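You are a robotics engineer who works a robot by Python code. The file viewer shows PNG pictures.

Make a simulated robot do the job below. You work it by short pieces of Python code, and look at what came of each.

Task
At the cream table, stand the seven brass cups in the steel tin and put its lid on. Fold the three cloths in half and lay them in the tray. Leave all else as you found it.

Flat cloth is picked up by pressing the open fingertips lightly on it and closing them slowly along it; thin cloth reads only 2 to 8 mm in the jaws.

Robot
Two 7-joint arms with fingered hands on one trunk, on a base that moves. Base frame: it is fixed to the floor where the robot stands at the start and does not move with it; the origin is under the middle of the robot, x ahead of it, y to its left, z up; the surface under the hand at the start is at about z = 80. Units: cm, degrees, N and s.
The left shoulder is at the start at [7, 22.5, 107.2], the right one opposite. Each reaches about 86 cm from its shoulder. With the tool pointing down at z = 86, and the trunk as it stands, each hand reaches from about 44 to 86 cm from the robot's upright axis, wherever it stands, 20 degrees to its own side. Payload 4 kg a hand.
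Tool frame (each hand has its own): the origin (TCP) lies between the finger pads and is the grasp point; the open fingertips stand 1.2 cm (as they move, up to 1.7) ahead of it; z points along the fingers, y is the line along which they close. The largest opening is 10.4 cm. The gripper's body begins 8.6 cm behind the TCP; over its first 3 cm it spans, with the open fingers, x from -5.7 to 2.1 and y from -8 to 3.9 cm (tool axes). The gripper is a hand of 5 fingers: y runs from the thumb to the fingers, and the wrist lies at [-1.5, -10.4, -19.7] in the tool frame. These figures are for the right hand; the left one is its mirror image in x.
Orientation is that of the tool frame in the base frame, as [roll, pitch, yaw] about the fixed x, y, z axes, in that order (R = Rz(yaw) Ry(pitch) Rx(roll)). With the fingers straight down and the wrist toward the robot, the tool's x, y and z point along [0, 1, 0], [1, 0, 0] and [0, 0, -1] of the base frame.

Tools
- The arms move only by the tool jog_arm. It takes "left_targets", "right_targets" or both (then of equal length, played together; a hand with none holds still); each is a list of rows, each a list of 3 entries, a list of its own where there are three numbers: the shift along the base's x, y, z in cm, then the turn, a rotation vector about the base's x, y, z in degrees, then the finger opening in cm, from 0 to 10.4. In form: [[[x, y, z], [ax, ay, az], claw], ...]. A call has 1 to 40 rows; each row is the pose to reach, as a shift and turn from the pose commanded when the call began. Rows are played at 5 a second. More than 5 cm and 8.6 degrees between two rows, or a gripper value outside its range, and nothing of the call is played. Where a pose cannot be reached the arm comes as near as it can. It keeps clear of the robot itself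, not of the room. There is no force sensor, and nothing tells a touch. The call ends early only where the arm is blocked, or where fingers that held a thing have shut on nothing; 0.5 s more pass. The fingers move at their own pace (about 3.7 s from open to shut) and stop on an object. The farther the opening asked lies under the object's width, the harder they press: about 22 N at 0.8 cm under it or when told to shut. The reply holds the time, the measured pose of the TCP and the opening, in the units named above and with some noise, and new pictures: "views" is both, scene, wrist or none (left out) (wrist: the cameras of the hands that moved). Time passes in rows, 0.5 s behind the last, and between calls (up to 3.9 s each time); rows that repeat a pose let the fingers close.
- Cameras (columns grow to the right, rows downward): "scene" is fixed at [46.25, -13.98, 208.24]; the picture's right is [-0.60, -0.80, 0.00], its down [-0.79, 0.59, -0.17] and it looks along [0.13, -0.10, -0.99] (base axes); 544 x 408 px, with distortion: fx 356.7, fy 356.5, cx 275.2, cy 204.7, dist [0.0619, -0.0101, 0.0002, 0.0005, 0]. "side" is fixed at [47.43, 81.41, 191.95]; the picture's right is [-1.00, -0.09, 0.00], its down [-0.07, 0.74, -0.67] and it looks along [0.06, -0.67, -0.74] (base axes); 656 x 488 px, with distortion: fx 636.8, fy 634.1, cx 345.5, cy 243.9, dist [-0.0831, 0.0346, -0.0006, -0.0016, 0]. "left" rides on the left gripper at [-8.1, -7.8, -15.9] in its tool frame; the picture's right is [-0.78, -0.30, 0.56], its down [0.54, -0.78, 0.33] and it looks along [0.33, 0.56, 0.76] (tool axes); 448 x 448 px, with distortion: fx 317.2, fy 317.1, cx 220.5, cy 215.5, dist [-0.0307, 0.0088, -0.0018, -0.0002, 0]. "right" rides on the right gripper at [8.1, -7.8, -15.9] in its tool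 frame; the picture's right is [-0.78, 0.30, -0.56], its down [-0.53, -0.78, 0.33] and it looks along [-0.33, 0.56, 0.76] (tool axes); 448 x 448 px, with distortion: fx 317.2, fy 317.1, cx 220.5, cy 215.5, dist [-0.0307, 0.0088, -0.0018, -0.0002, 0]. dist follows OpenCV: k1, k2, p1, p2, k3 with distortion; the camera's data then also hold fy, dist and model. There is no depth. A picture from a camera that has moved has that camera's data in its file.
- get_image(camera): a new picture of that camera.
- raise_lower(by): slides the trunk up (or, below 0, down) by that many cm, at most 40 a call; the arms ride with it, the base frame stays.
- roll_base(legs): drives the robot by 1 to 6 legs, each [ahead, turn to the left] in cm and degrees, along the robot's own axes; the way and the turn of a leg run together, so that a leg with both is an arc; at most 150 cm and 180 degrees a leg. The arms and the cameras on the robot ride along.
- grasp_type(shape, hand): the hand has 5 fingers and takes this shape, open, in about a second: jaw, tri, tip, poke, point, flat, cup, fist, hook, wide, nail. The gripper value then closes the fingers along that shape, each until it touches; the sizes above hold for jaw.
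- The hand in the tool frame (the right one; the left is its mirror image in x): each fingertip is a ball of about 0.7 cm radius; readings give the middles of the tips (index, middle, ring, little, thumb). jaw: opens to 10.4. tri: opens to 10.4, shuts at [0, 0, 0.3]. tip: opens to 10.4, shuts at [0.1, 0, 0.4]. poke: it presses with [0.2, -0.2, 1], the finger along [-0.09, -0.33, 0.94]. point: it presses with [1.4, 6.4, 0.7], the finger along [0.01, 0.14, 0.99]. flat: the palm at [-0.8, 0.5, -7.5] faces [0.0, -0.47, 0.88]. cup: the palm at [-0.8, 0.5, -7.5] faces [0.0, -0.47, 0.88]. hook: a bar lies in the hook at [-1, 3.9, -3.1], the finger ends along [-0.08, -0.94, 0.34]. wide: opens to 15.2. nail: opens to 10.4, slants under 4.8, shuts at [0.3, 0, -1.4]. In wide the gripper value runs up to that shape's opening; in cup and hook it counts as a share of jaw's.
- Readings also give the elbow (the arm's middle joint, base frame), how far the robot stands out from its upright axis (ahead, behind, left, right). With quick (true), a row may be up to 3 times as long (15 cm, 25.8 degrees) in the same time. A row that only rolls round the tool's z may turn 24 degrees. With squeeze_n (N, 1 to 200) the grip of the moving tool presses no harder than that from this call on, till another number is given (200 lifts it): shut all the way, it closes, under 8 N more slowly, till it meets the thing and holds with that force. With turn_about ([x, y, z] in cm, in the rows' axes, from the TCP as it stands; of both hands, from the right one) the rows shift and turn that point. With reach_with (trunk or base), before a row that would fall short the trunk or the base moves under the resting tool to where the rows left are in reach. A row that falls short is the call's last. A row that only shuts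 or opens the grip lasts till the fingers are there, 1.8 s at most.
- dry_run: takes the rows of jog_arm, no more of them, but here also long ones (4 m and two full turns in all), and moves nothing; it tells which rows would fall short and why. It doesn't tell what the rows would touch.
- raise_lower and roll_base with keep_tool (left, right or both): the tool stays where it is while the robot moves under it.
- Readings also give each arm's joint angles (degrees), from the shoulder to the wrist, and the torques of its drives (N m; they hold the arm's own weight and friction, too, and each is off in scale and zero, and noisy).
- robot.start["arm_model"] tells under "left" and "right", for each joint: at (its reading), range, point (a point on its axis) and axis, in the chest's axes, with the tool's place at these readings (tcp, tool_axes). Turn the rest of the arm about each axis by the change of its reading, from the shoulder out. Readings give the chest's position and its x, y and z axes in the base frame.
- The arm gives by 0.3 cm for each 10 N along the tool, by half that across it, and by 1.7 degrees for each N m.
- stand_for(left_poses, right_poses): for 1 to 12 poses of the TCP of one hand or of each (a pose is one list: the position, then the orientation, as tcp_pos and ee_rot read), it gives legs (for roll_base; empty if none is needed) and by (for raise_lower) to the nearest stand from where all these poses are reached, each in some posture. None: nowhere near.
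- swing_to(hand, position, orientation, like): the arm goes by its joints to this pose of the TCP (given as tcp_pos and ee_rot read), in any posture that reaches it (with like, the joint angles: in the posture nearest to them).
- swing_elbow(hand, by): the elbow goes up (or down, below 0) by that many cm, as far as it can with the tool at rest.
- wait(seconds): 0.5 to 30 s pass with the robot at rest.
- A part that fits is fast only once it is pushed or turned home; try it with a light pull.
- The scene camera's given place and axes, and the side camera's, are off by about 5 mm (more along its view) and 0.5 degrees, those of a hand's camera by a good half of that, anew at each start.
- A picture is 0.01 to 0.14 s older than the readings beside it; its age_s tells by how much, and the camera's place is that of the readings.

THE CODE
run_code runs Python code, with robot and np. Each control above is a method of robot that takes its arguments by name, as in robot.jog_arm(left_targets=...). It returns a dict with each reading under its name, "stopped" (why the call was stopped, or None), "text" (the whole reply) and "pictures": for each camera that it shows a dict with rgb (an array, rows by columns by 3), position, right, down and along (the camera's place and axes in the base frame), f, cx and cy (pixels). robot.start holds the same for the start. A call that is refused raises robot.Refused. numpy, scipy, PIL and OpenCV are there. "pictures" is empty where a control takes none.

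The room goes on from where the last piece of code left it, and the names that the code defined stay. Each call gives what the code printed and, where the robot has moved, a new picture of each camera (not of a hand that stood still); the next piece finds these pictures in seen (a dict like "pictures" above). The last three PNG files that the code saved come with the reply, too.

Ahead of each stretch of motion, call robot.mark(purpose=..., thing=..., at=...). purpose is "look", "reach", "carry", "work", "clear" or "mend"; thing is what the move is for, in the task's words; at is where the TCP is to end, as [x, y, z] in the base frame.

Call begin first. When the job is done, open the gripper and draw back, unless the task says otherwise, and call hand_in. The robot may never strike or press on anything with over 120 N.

Request:
begin()

```text
The code runs in /workdir/runs/start0.
time: 0.0
left_tcp_pos: [60.94, 4.07, 97.95]
left_ee_rot: [180.0, 0.0, 90.0]
left_finger_gap: 10.36
left_shape: jaw
left_fingertips: [[-0.62, 5.75, 0.26], [1.13, 5.91, 0.41], [2.82, 6.0, -0.02], [4.35, 5.69, -1.83], [-0.02, -5.96, 0.25]]
left_joint angles: [81.3, 17.2, -59.2, 90.8, 46.1, -100.7, 57.0]
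left_joint torques: [16.0, 0.93, 6.89, 1.44, -1.04, 0.07, -0.11]
left_elbow: [38.8, 30.6, 103.4]
right_tcp_pos: [44.4, -31.64, 103.67]
right_ee_rot: [179.9, 0.0, 90.0]
right_finger_gap: 10.37
right_shape: jaw
right_fingertips: [[0.69, 5.77, 0.25], [-1.07, 5.89, 0.44], [-2.76, 5.94, 0.05], [-4.34, 5.75, -1.93], [-0.05, -5.89, 0.18]]
right_joint angles: [79.3, 73.5, -42.9, 125.0, -99.7, 97.3, -134.4]
right_joint torques: [10.36, 0.46, 5.54, -1.21, -0.55, -0.47, 0.03]
right_elbow: [17.8, -53.8, 106.7]
trunk travel left (down, up): [-56.7, 37.3]
robot x, y, heading: [-0.45, -0.28, 0.0]
stands out: [68.0, 27.0, 38.0, 61.0]
chest position: [0.02, -0.02, 107.2]
chest axes: [[1.0, 0.0, -0.0002], [0.0, 1.0, 0.0001], [0.0002, -0.0001, 1.0]]
at 0 s; pictures: scene, right, left, side
```

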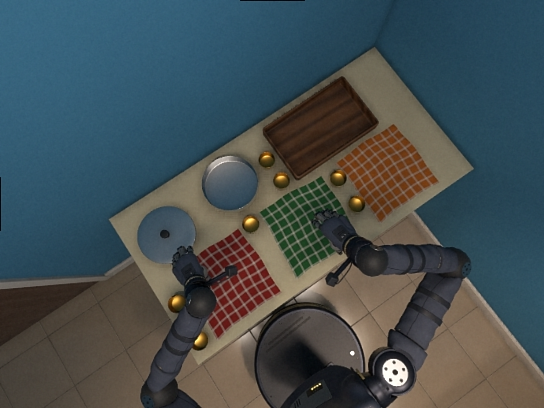

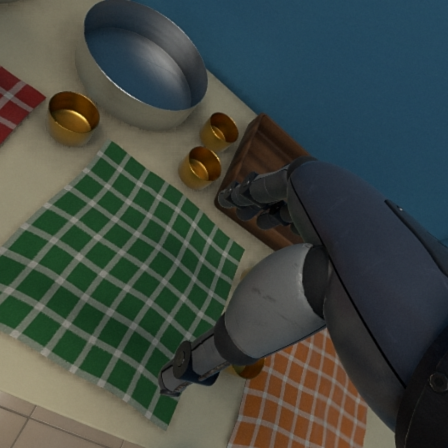

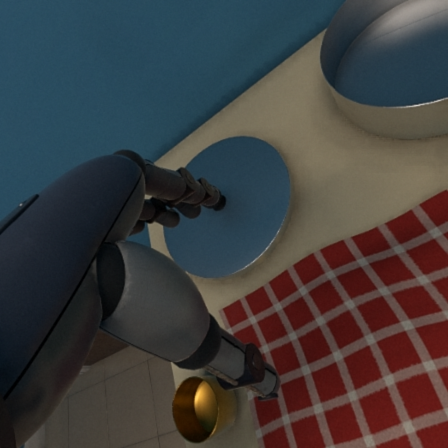

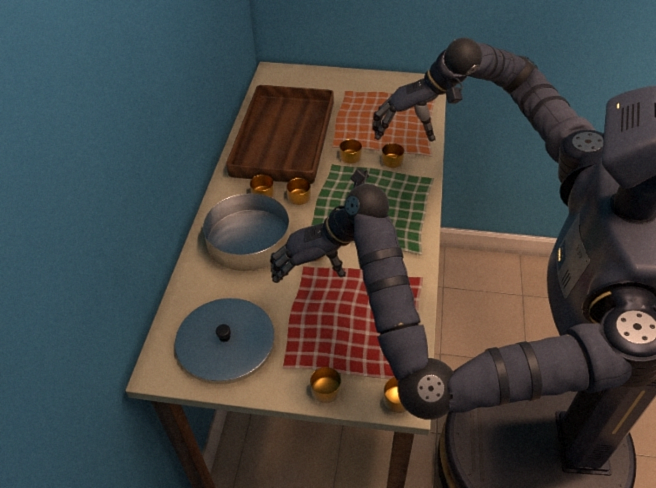

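```python
import numpy as np, cv2, json
from PIL import Image
S=robot.start
print(S.keys())
for k,p in S['pictures'].items():
    print(k,{a:(b if a!='rgb' else b.shape) for a,b in p.items()})
print(json.dumps(S['arm_model'],default=lambda o:np.array(o).tolist()))
def up(p,name,box=None,s=3):
    im=Image.fromarray(np.array(p['rgb']).astype(np.uint8))
    if box: im=im.crop(box)
    im=im.resize((im.width*s,im.height*s),Image.LANCZOS)
    im.save(name)
up(S['pictures']['scene'],'a.png',(90,30,490,380),4)
up(S['pictures']['side'],'b.png',(110,40,470,440),4)
```

```text
dict_keys(['stopped', 'text', 'time', 'left_tcp_pos', 'left_ee_rot', 'left_finger_gap', 'left_shape', 'left_fingertips', 'left_joint angles', 'left_joint torques', 'left_elbow', 'right_tcp_pos', 'right_ee_rot', 'right_finger_gap', 'right_shape', 'right_fingertips', 'right_joint angles', 'right_joint torques', 'right_elbow', 'trunk travel left (down, up)', 'robot x, y, heading', 'stands out', 'chest position', 'chest axes', 'pictures', 'arm_model'])
scene {'position': array([ 46.25, -13.98, 208.24]), 'right': array([-0.5956, -0.8033,  0.    ]), 'down': array([-0.7919,  0.5872, -0.1679]), 'along': array([ 0.1349, -0.1   , -0.9858]), 'f': 356.7, 'cx': 275.2, 'cy': 204.7, 'fy': 356.5, 'dist': array([ 0.0619, -0.0101,  0.0002,  0.0005,  0.    ]), 'model': 'radial', 'age_s': 0.037, 'rgb': (408, 544, 3)}
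right {'position': array([ 36.57, -23.54, 119.57]), 'right': array([ 0.2949, -0.7766,  0.5569]), 'down': array([-0.7767, -0.5342, -0.3337]), 'along': array([ 0.5567, -0.334 , -0.7606]), 'f': 317.2, 'cx': 220.5, 'cy': 215.5, 'fy': 317.1, 'dist': array([-0.0307,  0.0088, -0.0018, -0.0002,  0.    ]), 'model': 'radial', 'age_s': 0.039, 'rgb': (448, 448, 3)}
left {'position': array([ 53.14,  -3.96, 113.85]), 'right': array([-0.2966, -0.7762, -0.5563]), 'down': array([-0.7763,  0.5353, -0.3328]), 'along': array([ 0.5562,  0.3332, -0.7614]), 'f': 317.2, 'cx': 220.5, 'cy': 215.5, 'fy': 317.1, 'dist': array([-0.0307,  0.0088, -0.0018, -0.0002,  0.    ]), 'model': 'radial', 'age_s': 0.021, 'rgb': (448, 448, 3)}
side {'position': array([ 47.43,  81.41, 191.95]), 'right': array([-0.9956, -0.0939,  0.    ]), 'down': array([-0.0695,  0.7375, -0.6717]), 'along': array([ 0.063 , -0.6687, -0.7408]), 'f': 636.8, 'cx': 345.5, 'cy': 243.9, 'fy': 634.1, 'dist': array([-0.0831,  0.0346, -0.0006, -0.0016,  0.    ]), 'model': 'radial', 'age_s': 0.045, 'rgb': (488, 656, 3)}
{"left": {"at": [81.3, 17.15, -59.16, 90.8, 46.11, -100.7, 57.04], "range": [[-66.0, 170.0], [-23.0, 147.0], [-147.0, 147.0], [2.0, 144.0], [-164.0, 164.0], [-115.0, 115.0], [-172.0, 172.0]], "point": [[6.98, 15.51, 0.01], [6.98, 22.51, 0.01], [16.33, 25.43, -1.42], [38.81, 30.6, -3.82], [43.83, 22.99, 0.57], [50.46, 5.61, 10.49], [53.77, 5.61, 6.1]], "axis": [[0.0, -1.0, 0.0001], [0.1511, 0.0001, 0.9885], [-0.9446, -0.2949, 0.1444], [0.0197, -0.49, -0.8715], [-0.3145, 0.8244, -0.4706], [-0.6703, -0.5439, -0.5049], [-0.6021, 0.0008, 0.7984]], "slides": [false, false, false, false, false, false, false], "tcp": [60.9, 4.1, -9.23], "tool_axes": [[0.0006, 1.0, -0.0006], [1.0, -0.0006, 0.0003], [0.0003, -0.0006, -1.0]]}, "right":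 {"at": [79.28, 73.47, -42.92, 125.0, -99.74, 97.33, -134.36], "range": [[-66.0, 170.0], [-23.0, 147.0], [-147.0, 147.0], [2.0, 144.0], [-164.0, 164.0], [-115.0, 115.0], [-172.0, 172.0]], "point": [[6.98, -15.49, 0.01], [6.98, -22.49, 0.01], [9.75, -31.98, -0.51], [17.76, -53.73, -0.53], [23.84, -48.05, 5.23], [33.88, -33.11, 16.2], [37.2, -33.11, 11.81]], "axis": [[0.0, -1.0, 0.0001], [-0.1858, -0.0001, -0.9826], [0.2796, -0.9587, -0.0527], [-0.5634, -0.2083, 0.7995], [0.4765, 0.7086, 0.5204], [-0.57, 0.6996, -0.4309], [0.6032, 0.0002, -0.7976]], "slides": [false, false, false, false, false, false, false], "tcp": [44.36, -31.61, -3.51], "tool_axes": [[0.0004, 1.0, 0.0005], [1.0, -0.0004, 0.0017], [0.0017, 0.0005, -1.0]]}}
at 0 s; pictures: a.png, b.png
```

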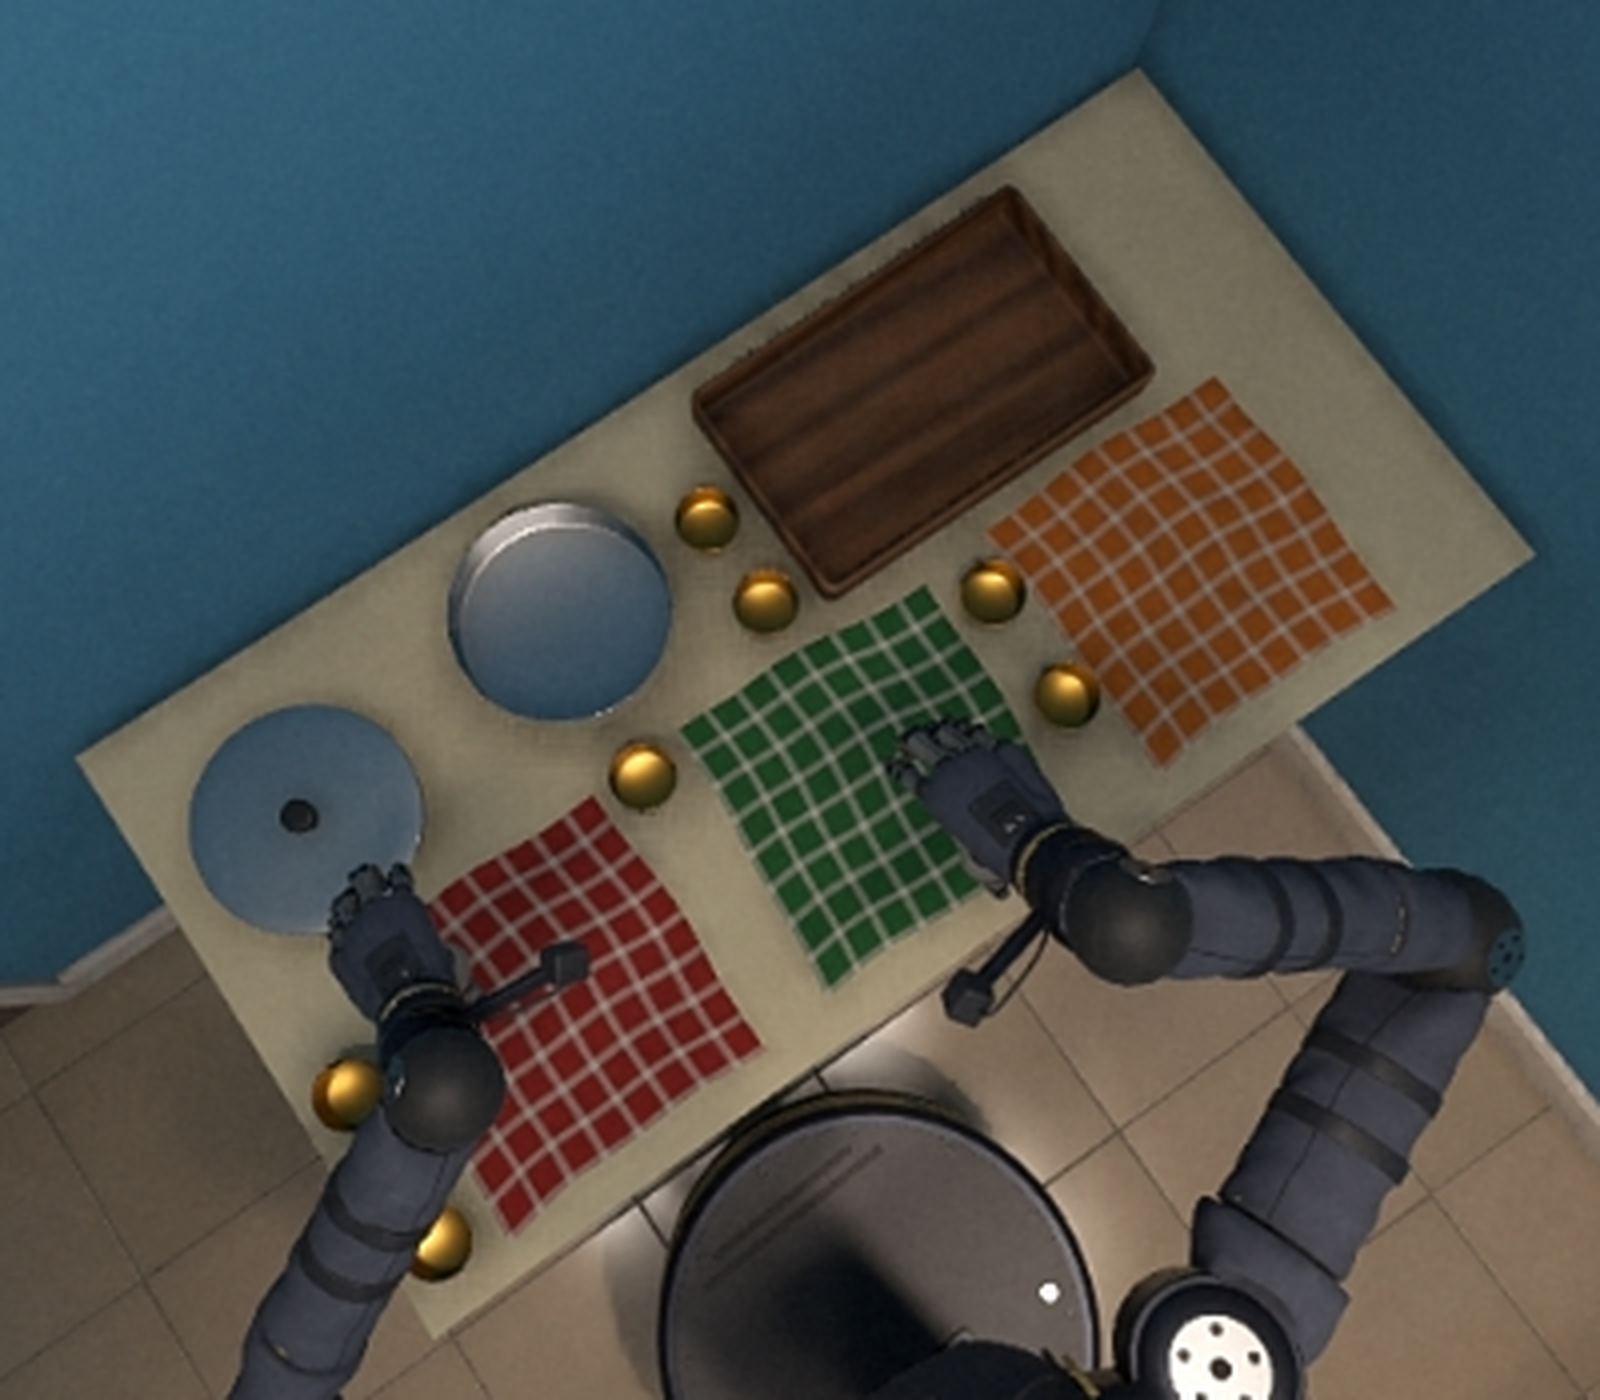

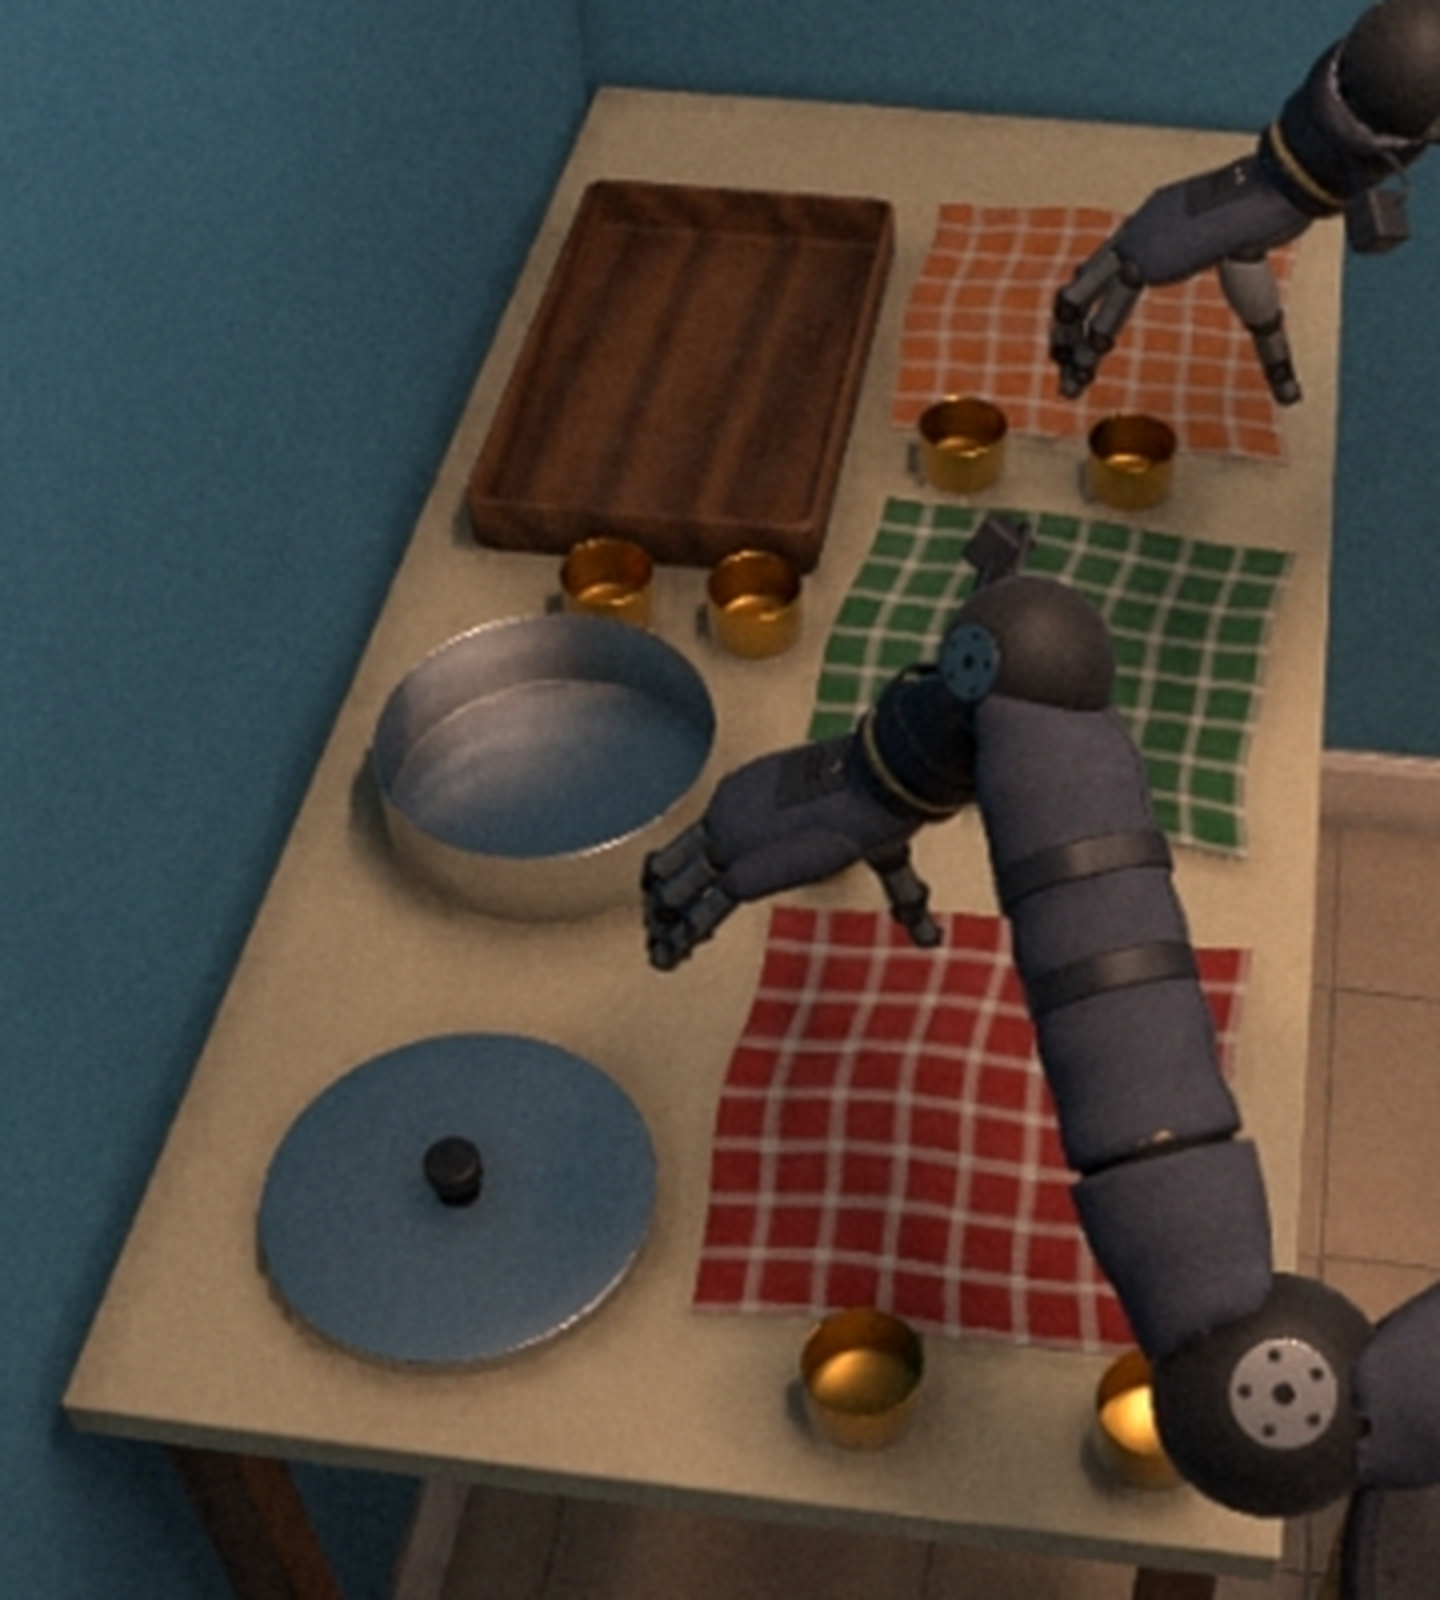

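```python
from scipy.spatial.transform import Rotation as Rot
from scipy.optimize import least_squares
def Kd(p):
    return np.array([[p['f'],0,p['cx']],[0,p.get('fy',p['f']),p['cy']],[0,0,1.]]),np.array(p['dist'],float)
def Rc(p):
    M=np.array([p['right'],p['down'],p['along']],float)
    U,_,Vt=np.linalg.svd(M); return U@Vt
def proj(p,X):
    X=np.atleast_2d(np.array(X,float)); K,d=Kd(p)
    Xc=(X-np.array(p['position']))@Rc(p).T
    uv,_=cv2.projectPoints(Xc,np.zeros(3),np.zeros(3),K,d)
    return uv.reshape(-1,2)
def rays(p,uv):
    uv=np.atleast_2d(np.array(uv,float)); K,d=Kd(p)
    n=cv2.undistortPoints(uv.reshape(-1,1,2),K,d).reshape(-1,2)
    r=np.c_[n,np.ones(len(n))]@Rc(p)
    return r/np.linalg.norm(r,axis=1,keepdims=True)
def onz(p,uv,z):
    r=rays(p,uv); o=np.array(p['position'])
    t=(z-o[2])/r[:,2]
    return o+r*t[:,None]
def tri(obs):
    A=np.zeros((3,3));b=np.zeros(3)
    for p,uv in obs:
        r=rays(p,uv)[0];M=np.eye(3)-np.outer(r,r);A+=M;b+=M@np.array(p['position'])
    X=np.linalg.solve(A,b)
    return X,[np.round(proj(p,X)[0]-np.array(uv),1) for p,uv in obs]
def avg(cam,n=6):
    ps=[robot.get_image(camera=cam)['pictures'][cam] for i in range(n)]
    p=dict(ps[-1]); p['rgb']=np.mean([np.array(q['rgb'],float) for q in ps],0).clip(0,255).astype(np.uint8)
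    p['position']=np.mean([q['position'] for q in ps],0)
    for k in ['right','down','along']: p[k]=np.mean([q[k] for q in ps],0)
    return p
P0={c:avg(c,8) for c in ['scene','side','left','right']}
def ortho(p,z,xr=(25,95),yr=(-90,45),s=10):
    # picture: up = +x, left = +y
    xs=np.arange(xr[1],xr[0],-1/s); ys=np.arange(yr[1],yr[0],-1/s)
    XX,YY=np.meshgrid(xs,ys,indexing='ij')
    uv=proj(p,np.c_[XX.ravel(),YY.ravel(),np.full(XX.size,z)]).reshape(XX.shape+(2,)).astype(np.float32)
    return cv2.remap(np.array(p['rgb']),uv[...,0],uv[...,1],cv2.INTER_CUBIC)
def grid(im,xr,yr,s,step=5):
    im=im.copy()
    for x in range(int(np.ceil(xr[0]/step)*step),int(xr[1])+1,step):
        v=int(round((xr[1]-x)*s)); 
        cv2.line(im,(0,v),(10,v),(255,255,255),1); cv2.putText(im,str(x),(12,v+4),0,0.4,(255,255,0),1)
        for y in range(int(np.ceil(yr[0]/step)*step),int(yr[1])+1,step):
            u=int(round((yr[1]-y)*s)); cv2.drawMarker(im,(u,v),(0,255,255),cv2.MARKER_CROSS,5,1)
    for y in range(int(np.ceil(yr[0]/step)*step),int(yr[1])+1,step):
        u=int(round((yr[1]-y)*s)); cv2.putText(im,str(y),(u-10,14),0,0.4,(255,255,0),1)
    return im
def save_ortho(p,z,name,xr=(25,95),yr=(-90,45),s=11,step=5):
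    Image.fromarray(grid(ortho(p,z,xr,yr,s),xr,yr,s,step)).save(name)
save_ortho(P0['scene'],80,'a.png'); save_ortho(P0['side'],80,'b.png')
sc=lambda u,v:(90+(u+.5)/4-.5,30+(v+.5)/4-.5)
sd=lambda u,v:(110+(u+.5)/4-.5,40+(v+.5)/4-.5)
for n,a,b in [('tableFL',(77,758),(65,1404)),('tableNL',(435,1340),(1281,1553)),('tableFR',(1139,67),(600,88)),('red FR',(594,795),(774,906)),('redNR',(764,1050),(1252,950)),('greenFR',(926,585),(889,496)),('greenNL',(830,992),(1247,856)),('orFR',(1215,376),(942,204)),('orNL',(1162,769),(1287,460)),('knob',(298,816),(453,1160))]:
    print(n,tri([(P0['scene'],sc(*a)),(P0['side'],sd(*b))]))
```

```text
tableFL (array([95.65879929, 23.96829263, 80.33951506]), [array([-1.4, -1.4]), array([3.5, 0.7])])
tableNL (array([36.07517712, 25.90824621, 80.15850094]), [array([-0.9, -1.5]), array([2.9, 0.2])])
tableFR (array([ 90.98568338, -94.11037841,  81.5299324 ]), [array([-0.7, -1.2]), array([1.6, 0.5])])
red FR (array([ 65.27796041, -11.10216055,  80.80948236]), [array([-1. , -1.3]), array([2.6, 0.4])])
redNR (array([ 38.27704526, -10.11579256,  81.2250725 ]), [array([-0.7, -0.9]), array([1.7, 0.1])])
greenFR (array([ 62.66414665, -46.68173614,  81.42063847]), [array([-0.8, -1. ]), array([1.7, 0.2])])
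greenNL (array([ 38.68007218, -17.66921302,  80.65534484]), [array([-0.5, -0.8]), array([1.4, 0.1])])
orFR (array([ 62.36095433, -80.09414783,  81.84459723]), [array([-0.6, -0.8]), array([1.3, 0.2])])
orNL (array([ 36.60644303, -53.15999295,  81.31914148]), [array([-0.4, -0.5]), array([0.8, 0. ])])
knob (array([78.55024159, 10.36588313, 84.44779129]), [array([-1.2, -1.4]), array([3.1, 0.6])])
at 0 s; pictures: a.png, b.png
```

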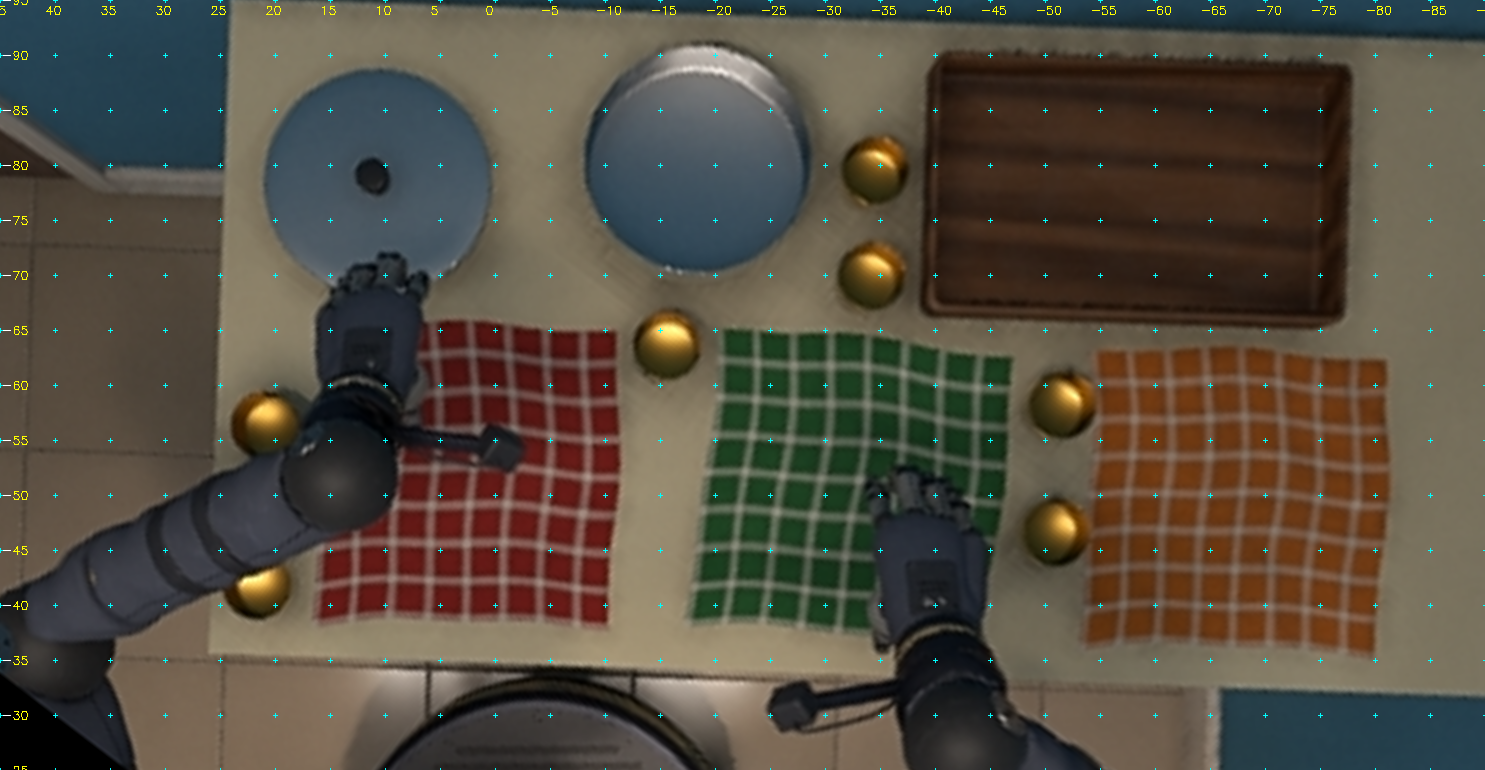

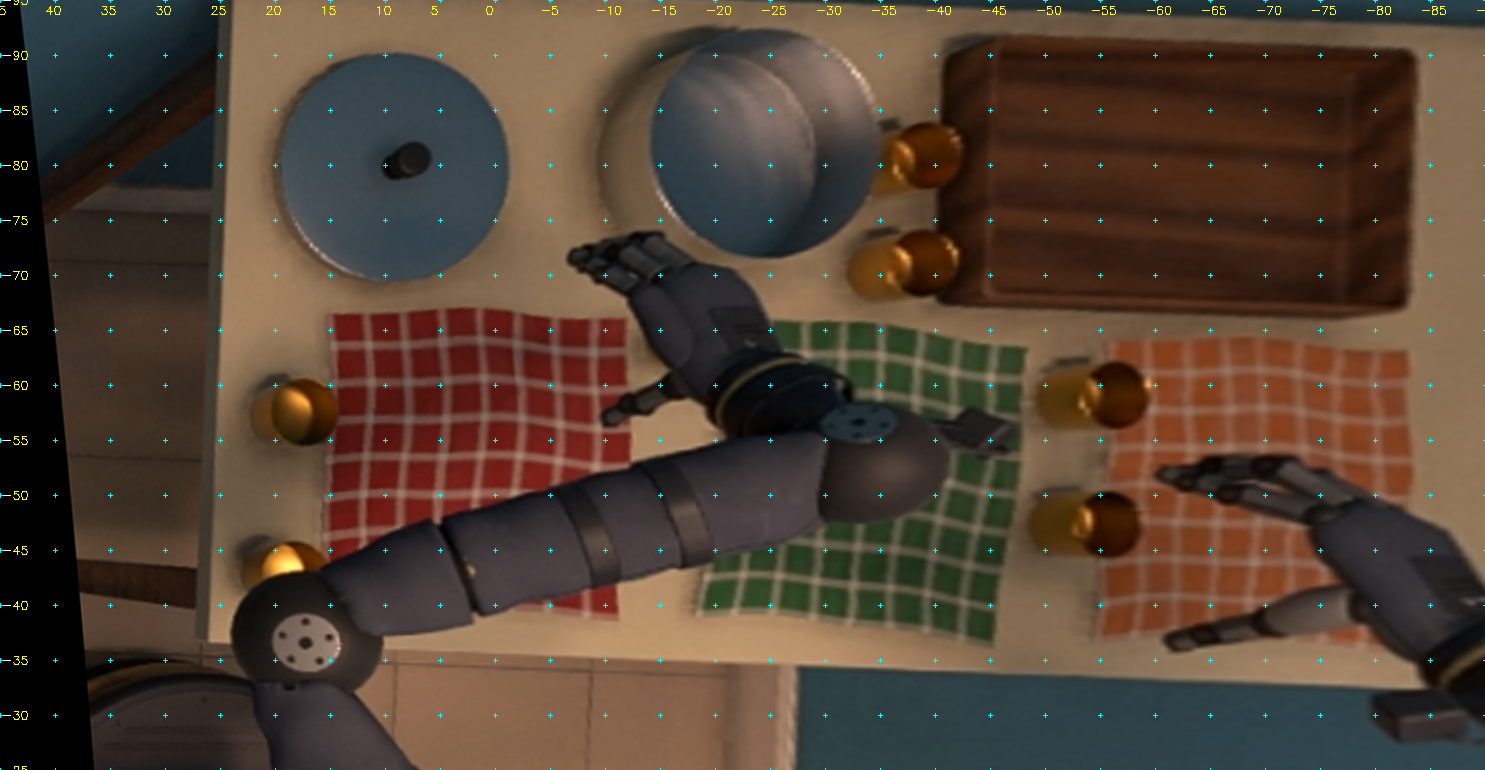

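```python
up(P0['right'],'a.png',None,3); up(P0['left'],'b.png',None,3)
def ortho(p,z,xr=(25,95),yr=(-90,45),s=10):
    xs=np.arange(xr[1],xr[0],-1/s); ys=np.arange(yr[1],yr[0],-1/s)
    XX,YY=np.meshgrid(xs,ys,indexing='ij')
    X=np.c_[XX.ravel(),YY.ravel(),np.full(XX.size,z)]
    Xc=(X-np.array(p['position']))@Rc(p).T
    bad=(Xc[:,2]<1)|(np.hypot(Xc[:,0],Xc[:,1])>1.15*Xc[:,2])
    uv=proj(p,X); uv[bad]=-100
    uv=uv.reshape(XX.shape+(2,)).astype(np.float32)
    return cv2.remap(np.array(p['rgb']),uv[...,0],uv[...,1],cv2.INTER_CUBIC)
a=ortho(P0['right'],80,(25,95),(-90,45),11); b=ortho(P0['left'],80,(25,95),(-90,45),11)
a[:,:int(53*11)]=b[:,:int(53*11)]
Image.fromarray(grid(a,(25,95),(-90,45),11)).save('c.png')
```

```text
at 0 s; pictures: a.png, b.png, c.png
```

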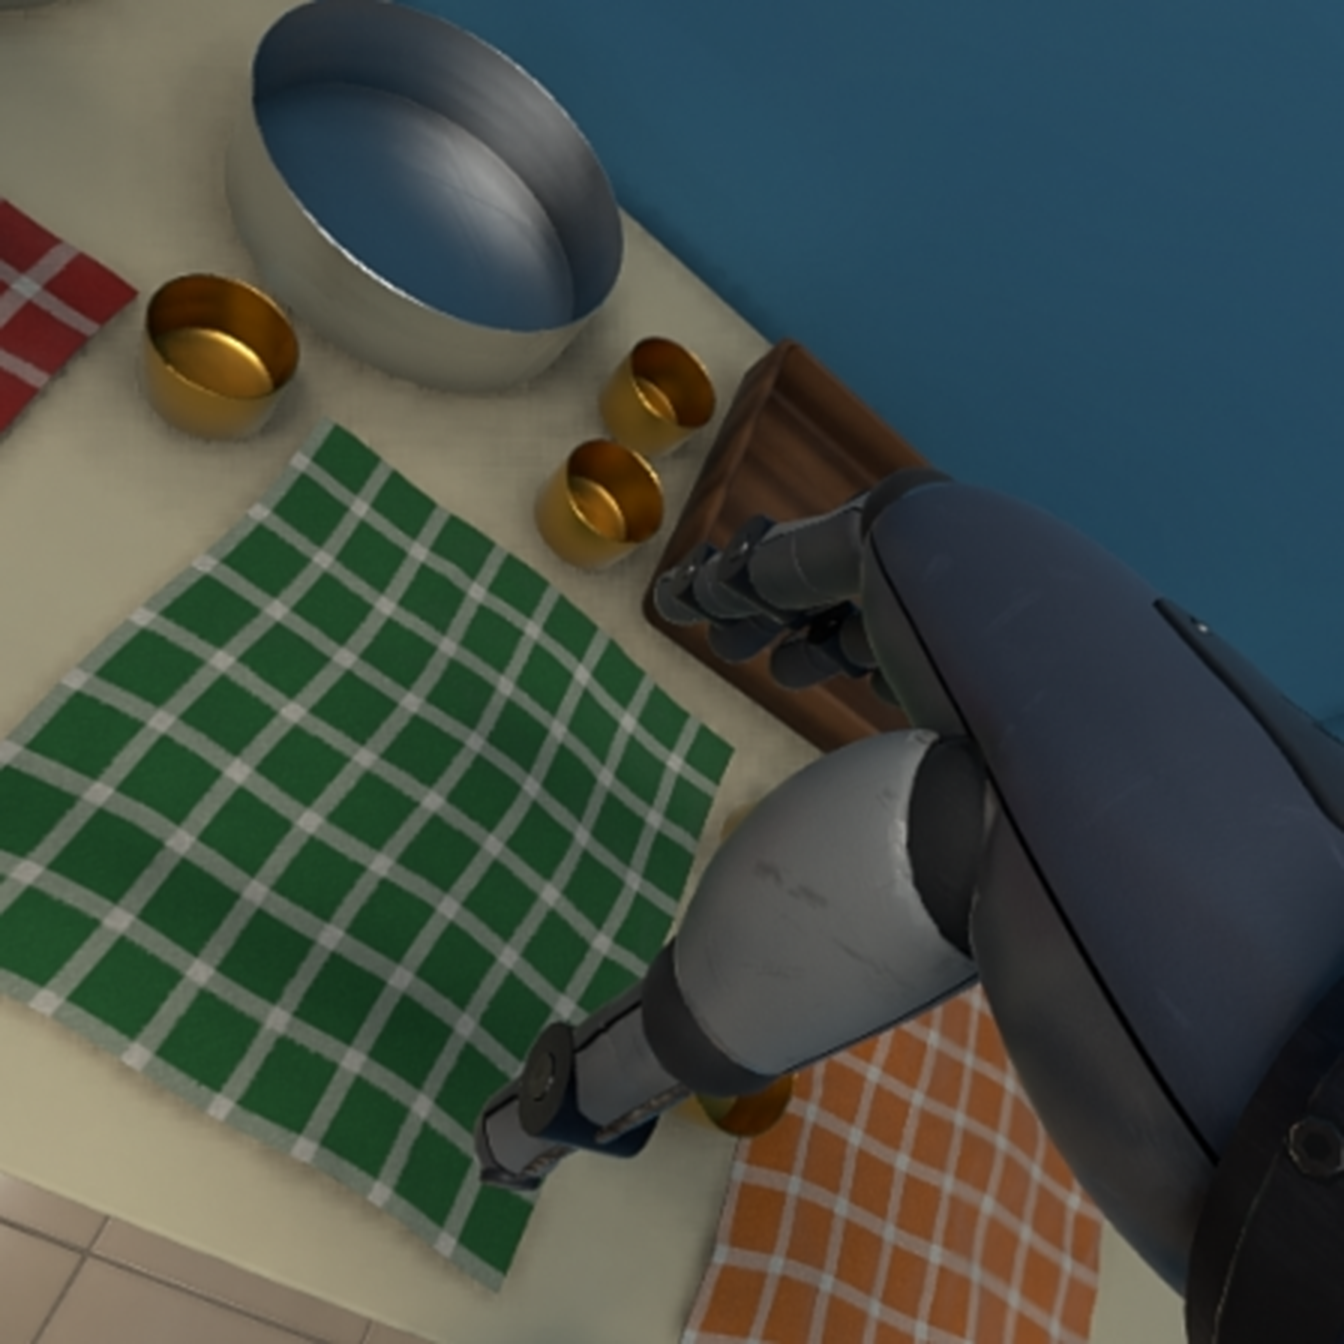

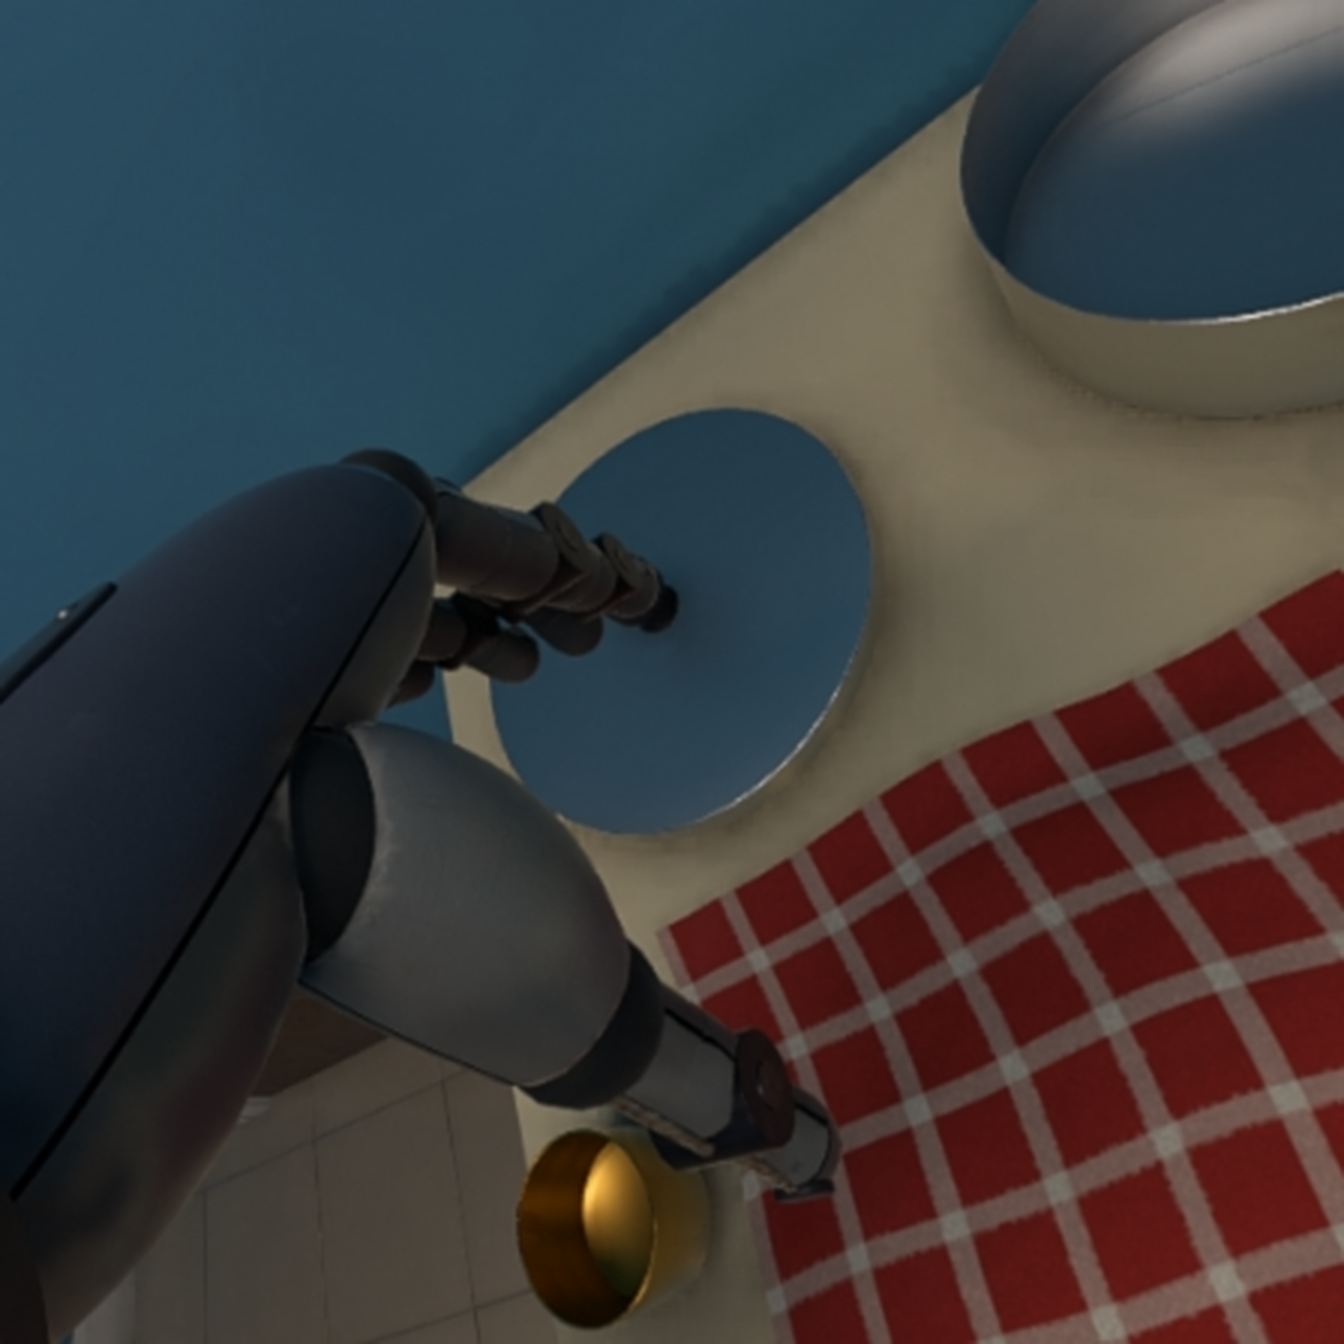

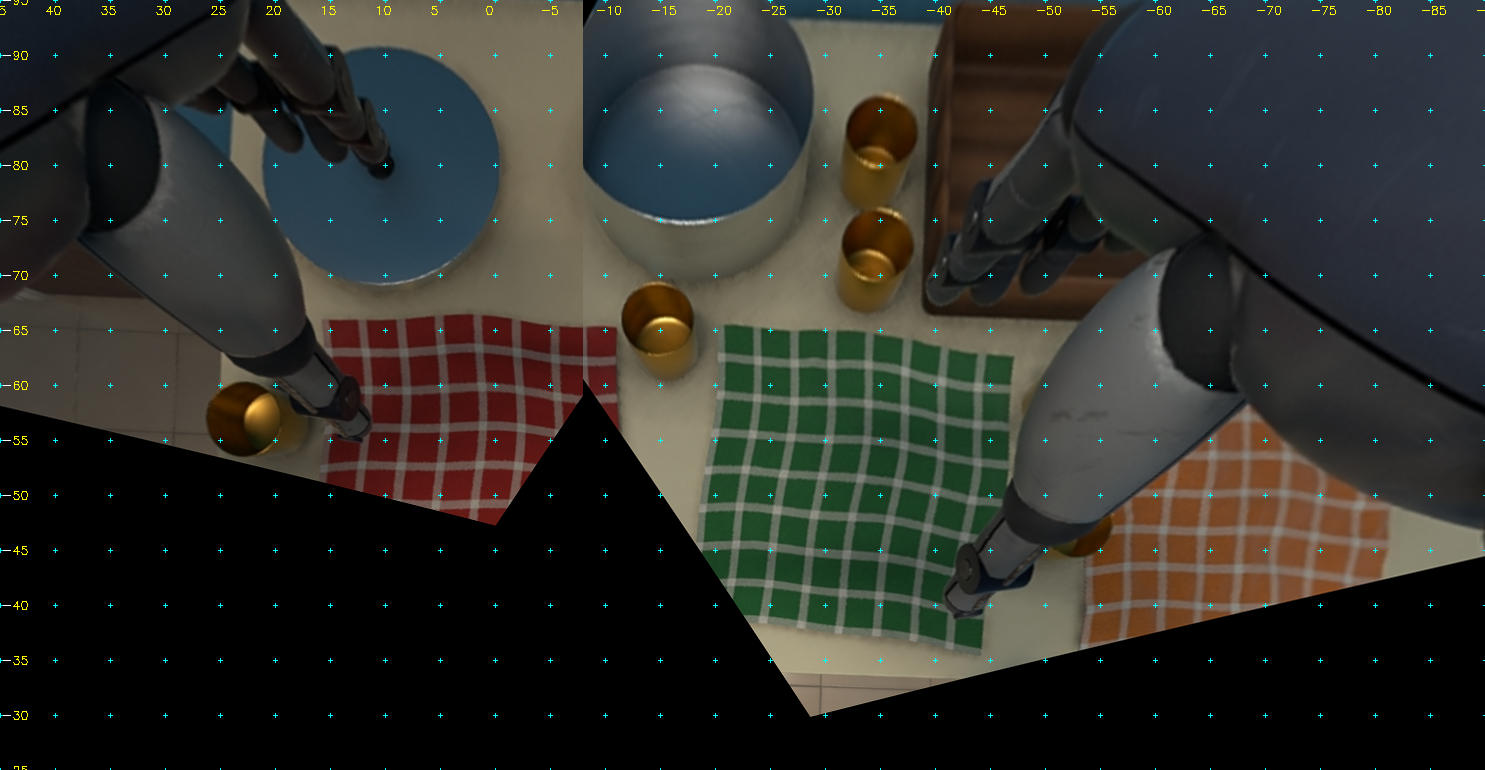

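```python
h3=lambda u,v:((u+.5)/3-.5,(v+.5)/3-.5)
def corr(p,d):
    # d: 6-vector in camera axes: shift cm, rot deg
    R=Rc(p); q=dict(p)
    q['position']=np.array(p['position'])+R.T@d[:3]
    R2=Rot.from_rotvec(np.radians(d[3:])).as_matrix().T@R
    q['right'],q['down'],q['along']=R2
    return q
man=[('tFL',dict(scene=sc(77,758),side=sd(65,1404)),1),
('tNL',dict(scene=sc(435,1340),side=sd(1281,1553)),1),
('tFR',dict(scene=sc(1139,67),side=sd(600,88)),1),
('rFR',dict(scene=sc(594,795),side=sd(774,906),right=h3(137,292)),2),
('rFL',dict(side=sd(695,1310),left=h3(658,931)),2),
('rNR',dict(scene=sc(764,1050),side=sd(1252,950)),2),
('gFL',dict(scene=sc(680,731),right=h3(328,420)),2),
('gFR',dict(scene=sc(926,585),side=sd(889,496),right=h3(734,747)),2),
('gNR',dict(side=sd(1295,552),right=h3(499,1292)),2),
('gNL',dict(scene=sc(830,992),side=sd(1247,856)),2),
('oFR',dict(scene=sc(1215,376),side=sd(942,204)),2),
('oNL',dict(scene=sc(1162,769),side=sd(1287,460)),2),
('knob',dict(scene=sc(298,816),side=sd(453,1160)),0)]
cams=['scene','side','left','right']
sig={'scene':[.4,.4,.8,.4,.4,.4],'side':[.4,.4,.8,.4,.4,.4],'left':[.25,.25,.35,.25,.25,.25],'right':[.25,.25,.35,.25,.25,.25]}
def bundle(pts,P,spx=0.5,D0=None):
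    X0=np.array([tri([(P[c] if D0 is None else corr(P[c],D0[c]),uv) for c,uv in o.items()])[0] for n,o,k in pts])
    idx={c:[i for i,(n,o,k) in enumerate(pts) if c in o] for c in cams}
    UV={c:np.array([pts[i][1][c] for i in idx[c]]) for c in cams}
    kinds=np.array([k for n,o,k in pts])
    def res(v):
        r=[];X=v[25:].reshape(-1,3);zt=v[24]
        for j,c in enumerate(cams):
            d=v[6*j:6*j+6]; r.append(d/np.array(sig[c]))
            r.append(((proj(corr(P[c],d),X[idx[c]])-UV[c])/spx).ravel())
        r.append((X[kinds==1,2]-zt)/0.05); r.append((X[kinds==2,2]-zt-0.3)/0.3); r.append([(zt-80)/0.5])
        return np.concatenate(r)
    s=least_squares(res,np.r_[np.zeros(24),80,X0.ravel()],loss='soft_l1')
    D={c:s.x[6*j:6*j+6] for j,c in enumerate(cams)}
    return D,s.x[24],s.x[25:].reshape(-1,3),s
D,zt,X,s=bundle(man,P0)
np.set_printoptions(precision=2,suppress=True,linewidth=160)
print(D,zt,s.cost)
for m,x in zip(man,X): print(m[0],x)
PC={c:corr(P0[c],D[c]) for c in cams}
xr,yr,ss=(25,95),(-90,45),10
O={c:ortho(PC[c],zt+.3,xr,yr,ss) for c in cams}
def feat(im):
    g=im.astype(np.float32); f=g[...,2]/(g.max(2)+5)
    return cv2.GaussianBlur(f,(0,0),1.5)
F={c:feat(O[c]) for c in cams}
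auto=[]
for x in np.arange(39,65,3.3):
  for y in np.r_[np.arange(14,-10,-3.3),np.arange(-22,-45,-3.3),np.arange(-56,-80,-3.3)]:
    v=int((xr[1]-x)*ss);u=int((yr[1]-y)*ss);h=22;m=9
    best=None
    for ref in ['scene','side']:
        o={ref:tuple(proj(PC[ref],[xr[1]-v/ss,yr[1]-u/ss,zt+.3])[0])}
        T=F[ref][v-h:v+h+1,u-h:u+h+1]
        for c in cams:
            if c==ref: continue
            R=cv2.matchTemplate(F[c][v-h-m:v+h+m+1,u-h-m:u+h+m+1],T,cv2.TM_CCOEFF_NORMED)
            _,mx,_,(a,b)=cv2.minMaxLoc(R)
            if mx>0.85 and 0<a<2*m and 0<b<2*m and O[c][v-h:v+h,u-h:u+h].sum(2).min()>0:
                da=.5*(R[b,a-1]-R[b,a+1])/(R[b,a-1]-2*R[b,a]+R[b,a+1]);db=.5*(R[b-1,a]-R[b+1,a])/(R[b-1,a]-2*R[b,a]+R[b+1,a])
                o[c]=tuple(proj(PC[c],[xr[1]-(v+b+db-m)/ss,yr[1]-(u+a+da-m)/ss,zt+.3])[0])
        if best is None or len(o)>len(best): best=o
    if len(best)>1: auto.append((f'{x:.0f},{y:.0f}',best,2))
print(len(auto),{c:sum(c in a[1] for a in auto) for c in cams})
D,zt,X,s=bundle(man+auto,P0,0.35,D)
print(D,zt,s.cost)
for m,x in zip(man,X): print(m[0],x)
print(np.percentile(X[len(man):,2],[0,10,50,90,100]))
PC={c:corr(P0[c],D[c]) for c in cams}
```

```text
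{'scene': array([-0.05, -0.04, -0.39,  0.14, -0.08,  0.36]), 'side': array([ 0.15,  0.12,  0.4 , -0.16,  0.12,  0.06]), 'left': array([-0.04,  0.09, -0.05, -0.07, -0.03,  0.01]), 'right': array([ 0.12, -0.04,  0.16,  0.04,  0.08,  0.04])} 79.96095616831349 4.153411092082424
tFL [95.95 23.98 79.96]
tNL [36.26 26.23 79.96]
tFR [ 91.17 -95.47  79.96]
rFR [ 65.39 -11.15  80.1 ]
rFL [65.79 15.68 80.16]
rNR [ 38.23 -10.    80.51]
gFL [ 65.35 -20.67  80.34]
gFR [ 62.66 -47.05  80.34]
gNR [ 35.69 -44.16  80.24]
gNL [ 38.6  -17.47  80.14]
oFR [ 62.26 -81.11  80.3 ]
oNL [ 36.34 -53.41  80.27]
knob [78.76 10.41 84.  ]
107 {'scene': 93, 'side': 67, 'left': 17, 'right': 62}
{'scene': array([ 0.09, -0.2 , -0.57,  0.13,  0.06,  0.39]), 'side': array([ 0.41, -0.03,  0.71, -0.1 ,  0.09,  0.17]), 'left': array([-0.1 ,  0.1 ,  0.64, -0.14, -0.08, -0.11]), 'right': array([ 0.08, -0.02,  0.  , -0.09,  0.41,  0.11])} 80.09538937322476 20.092911617525303
tFL [95.8  23.54 80.09]
tNL [36.17 25.9  80.09]
tFR [ 90.95 -95.98  80.09]
rFR [ 65.25 -11.43  80.34]
rFL [65.79 15.47 80.52]
rNR [ 38.09 -10.34  80.6 ]
gFL [ 65.25 -20.9   80.57]
gFR [ 62.51 -47.29  80.56]
gNR [ 35.56 -44.24  80.46]
gNL [ 38.44 -17.88  80.1 ]
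oFR [ 62.05 -81.63  80.33]
oNL [ 36.13 -53.85  80.26]
knob [78.62 10.   84.06]
[80.3  80.33 80.4  80.47 80.51]
at 0 s; pictures: none, as the robot has not moved
```

```python
from scipy.ndimage import map_coordinates
from scipy.optimize import minimize
def circ(c,r,n=90):
    t=np.linspace(0,2*np.pi,n,endpoint=False)
    return np.c_[c[0]+r*np.cos(t),c[1]+r*np.sin(t),np.full(n,c[2])]
def gimg(p,sg=0.8):
    g=cv2.GaussianBlur(np.array(p['rgb'],np.float32),(0,0),sg)
    return cv2.Sobel(g,cv2.CV_32F,1,0),cv2.Sobel(g,cv2.CV_32F,0,1)
def escore(p,G,X,cap=80):
    uv=proj(p,X); t=np.roll(uv,-1,0)-np.roll(uv,1,0); n=np.c_[t[:,1],-t[:,0]]; n/=np.linalg.norm(n,axis=1,keepdims=True)
    v=0
    for ch in range(3):
        gx=map_coordinates(G[0][...,ch],[uv[:,1],uv[:,0]],order=1);gy=map_coordinates(G[1][...,ch],[uv[:,1],uv[:,0]],order=1)
        v=v+(gx*n[:,0]+gy*n[:,1])**2
    return np.mean(np.tanh(np.sqrt(v)/cap))
def fitcirc(ps,x0,fix={},sg=0.8,step=0.25):
    Gs=[gimg(p,sg) for p in ps]
    free=[i for i in range(4) if i not in fix]
    def full(v):
        w=np.array(x0,float); w[free]=v
        for k in fix: w[k]=fix[k]
        return w
    f=lambda v:-sum(escore(p,G,circ(full(v)[:3],full(v)[3])) for p,G in zip(ps,Gs))
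    best=None; rng=np.random.default_rng(0)
    for k in range(5):
        v0=np.array(x0,float)[free]+(rng.normal(0,step,len(free)) if k else 0)
        r=minimize(f,v0,method='Nelder-Mead',options=dict(initial_simplex=np.vstack([v0,v0+np.eye(len(free))*step]),xatol=.01,fatol=1e-4))
        if best is None or r.fun<best.fun: best=r
    return full(best.x),-best.fun/len(ps)
def overlay(p,curves,name=None,box=None,s=3,gain=1.0):
    im=Image.fromarray((np.array(p['rgb'])*gain).clip(0,255).astype(np.uint8))
    if box is None: box=(0,0,im.width,im.height)
    im=im.crop(box); im=np.array(im.resize((im.width*s,im.height*s),Image.LANCZOS))
    for X in curves:
        X=np.atleast_2d(X)
        ok=((X-np.array(p['position']))@np.array(p['along']))>1
        if not ok.any(): continue
        uv=(proj(p,X[ok])-np.array(box[:2])+.5)*s-.5
        for q in uv:
            if abs(q).max()<5000: cv2.circle(im,(int(round(q[0])),int(round(q[1]))),1 if len(X)>12 else 4,(255,0,255),-1)
    if name: Image.fromarray(im).save(name)
    return im
ini={'c1':([41.7,20.3,84,2.85],['scene','side']),'c2':([56.3,19.7,84,2.85],['scene','side','left']),'c3':([63,-15.8,84,2.85],['scene','right']),
'c4':([69.3,-33.8,84,2.85],['scene','side','right']),'c5':([78.6,-34,84,2.85],['scene','side','right']),'c6':([57.7,-50.7,84,2.85],['scene','side']),'c7':([46.4,-50.1,84,2.85],['scene','side']),
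'tin':([79.5,-18.3,85.7,9.8],['scene','side','right','left']),'lid':([78.7,10,81.2,10.1],['scene','side','left'])}
FIT={}
for k,(x0,cs) in ini.items():
    FIT[k],q=fitcirc([PC[c] for c in cs],x0); print(k,FIT[k],round(q,2))
cur=[circ(v[:3],v[3],40 if v[3]<5 else 100) for v in FIT.values()]
overlay(PC['right'],cur,'a.png',(0,0,280,230),5,1.3);overlay(PC['left'],cur,'b.png',None,3,1.3);overlay(PC['side'],cur,'c.png',(150,120,440,430),5,1.3);
```

```text
c1 [41.36 20.65 83.15  2.56] 0.78
c2 [56.63 19.69 84.11  2.9 ] 0.91
c3 [ 63.33 -16.03  83.97   2.9 ] 0.95
c4 [ 69.35 -34.2   84.06   2.87] 0.91
c5 [ 78.79 -34.52  84.16   2.91] 0.94
c6 [ 58.01 -50.76  84.27   2.84] 0.97
c7 [ 46.66 -50.07  84.13   3.  ] 0.94
tin [ 79.5  -18.82  85.77   9.91] 0.75
lid [78.71 10.03 81.35 10.21] 0.85
at 0 s; pictures: a.png, b.png, c.png
```

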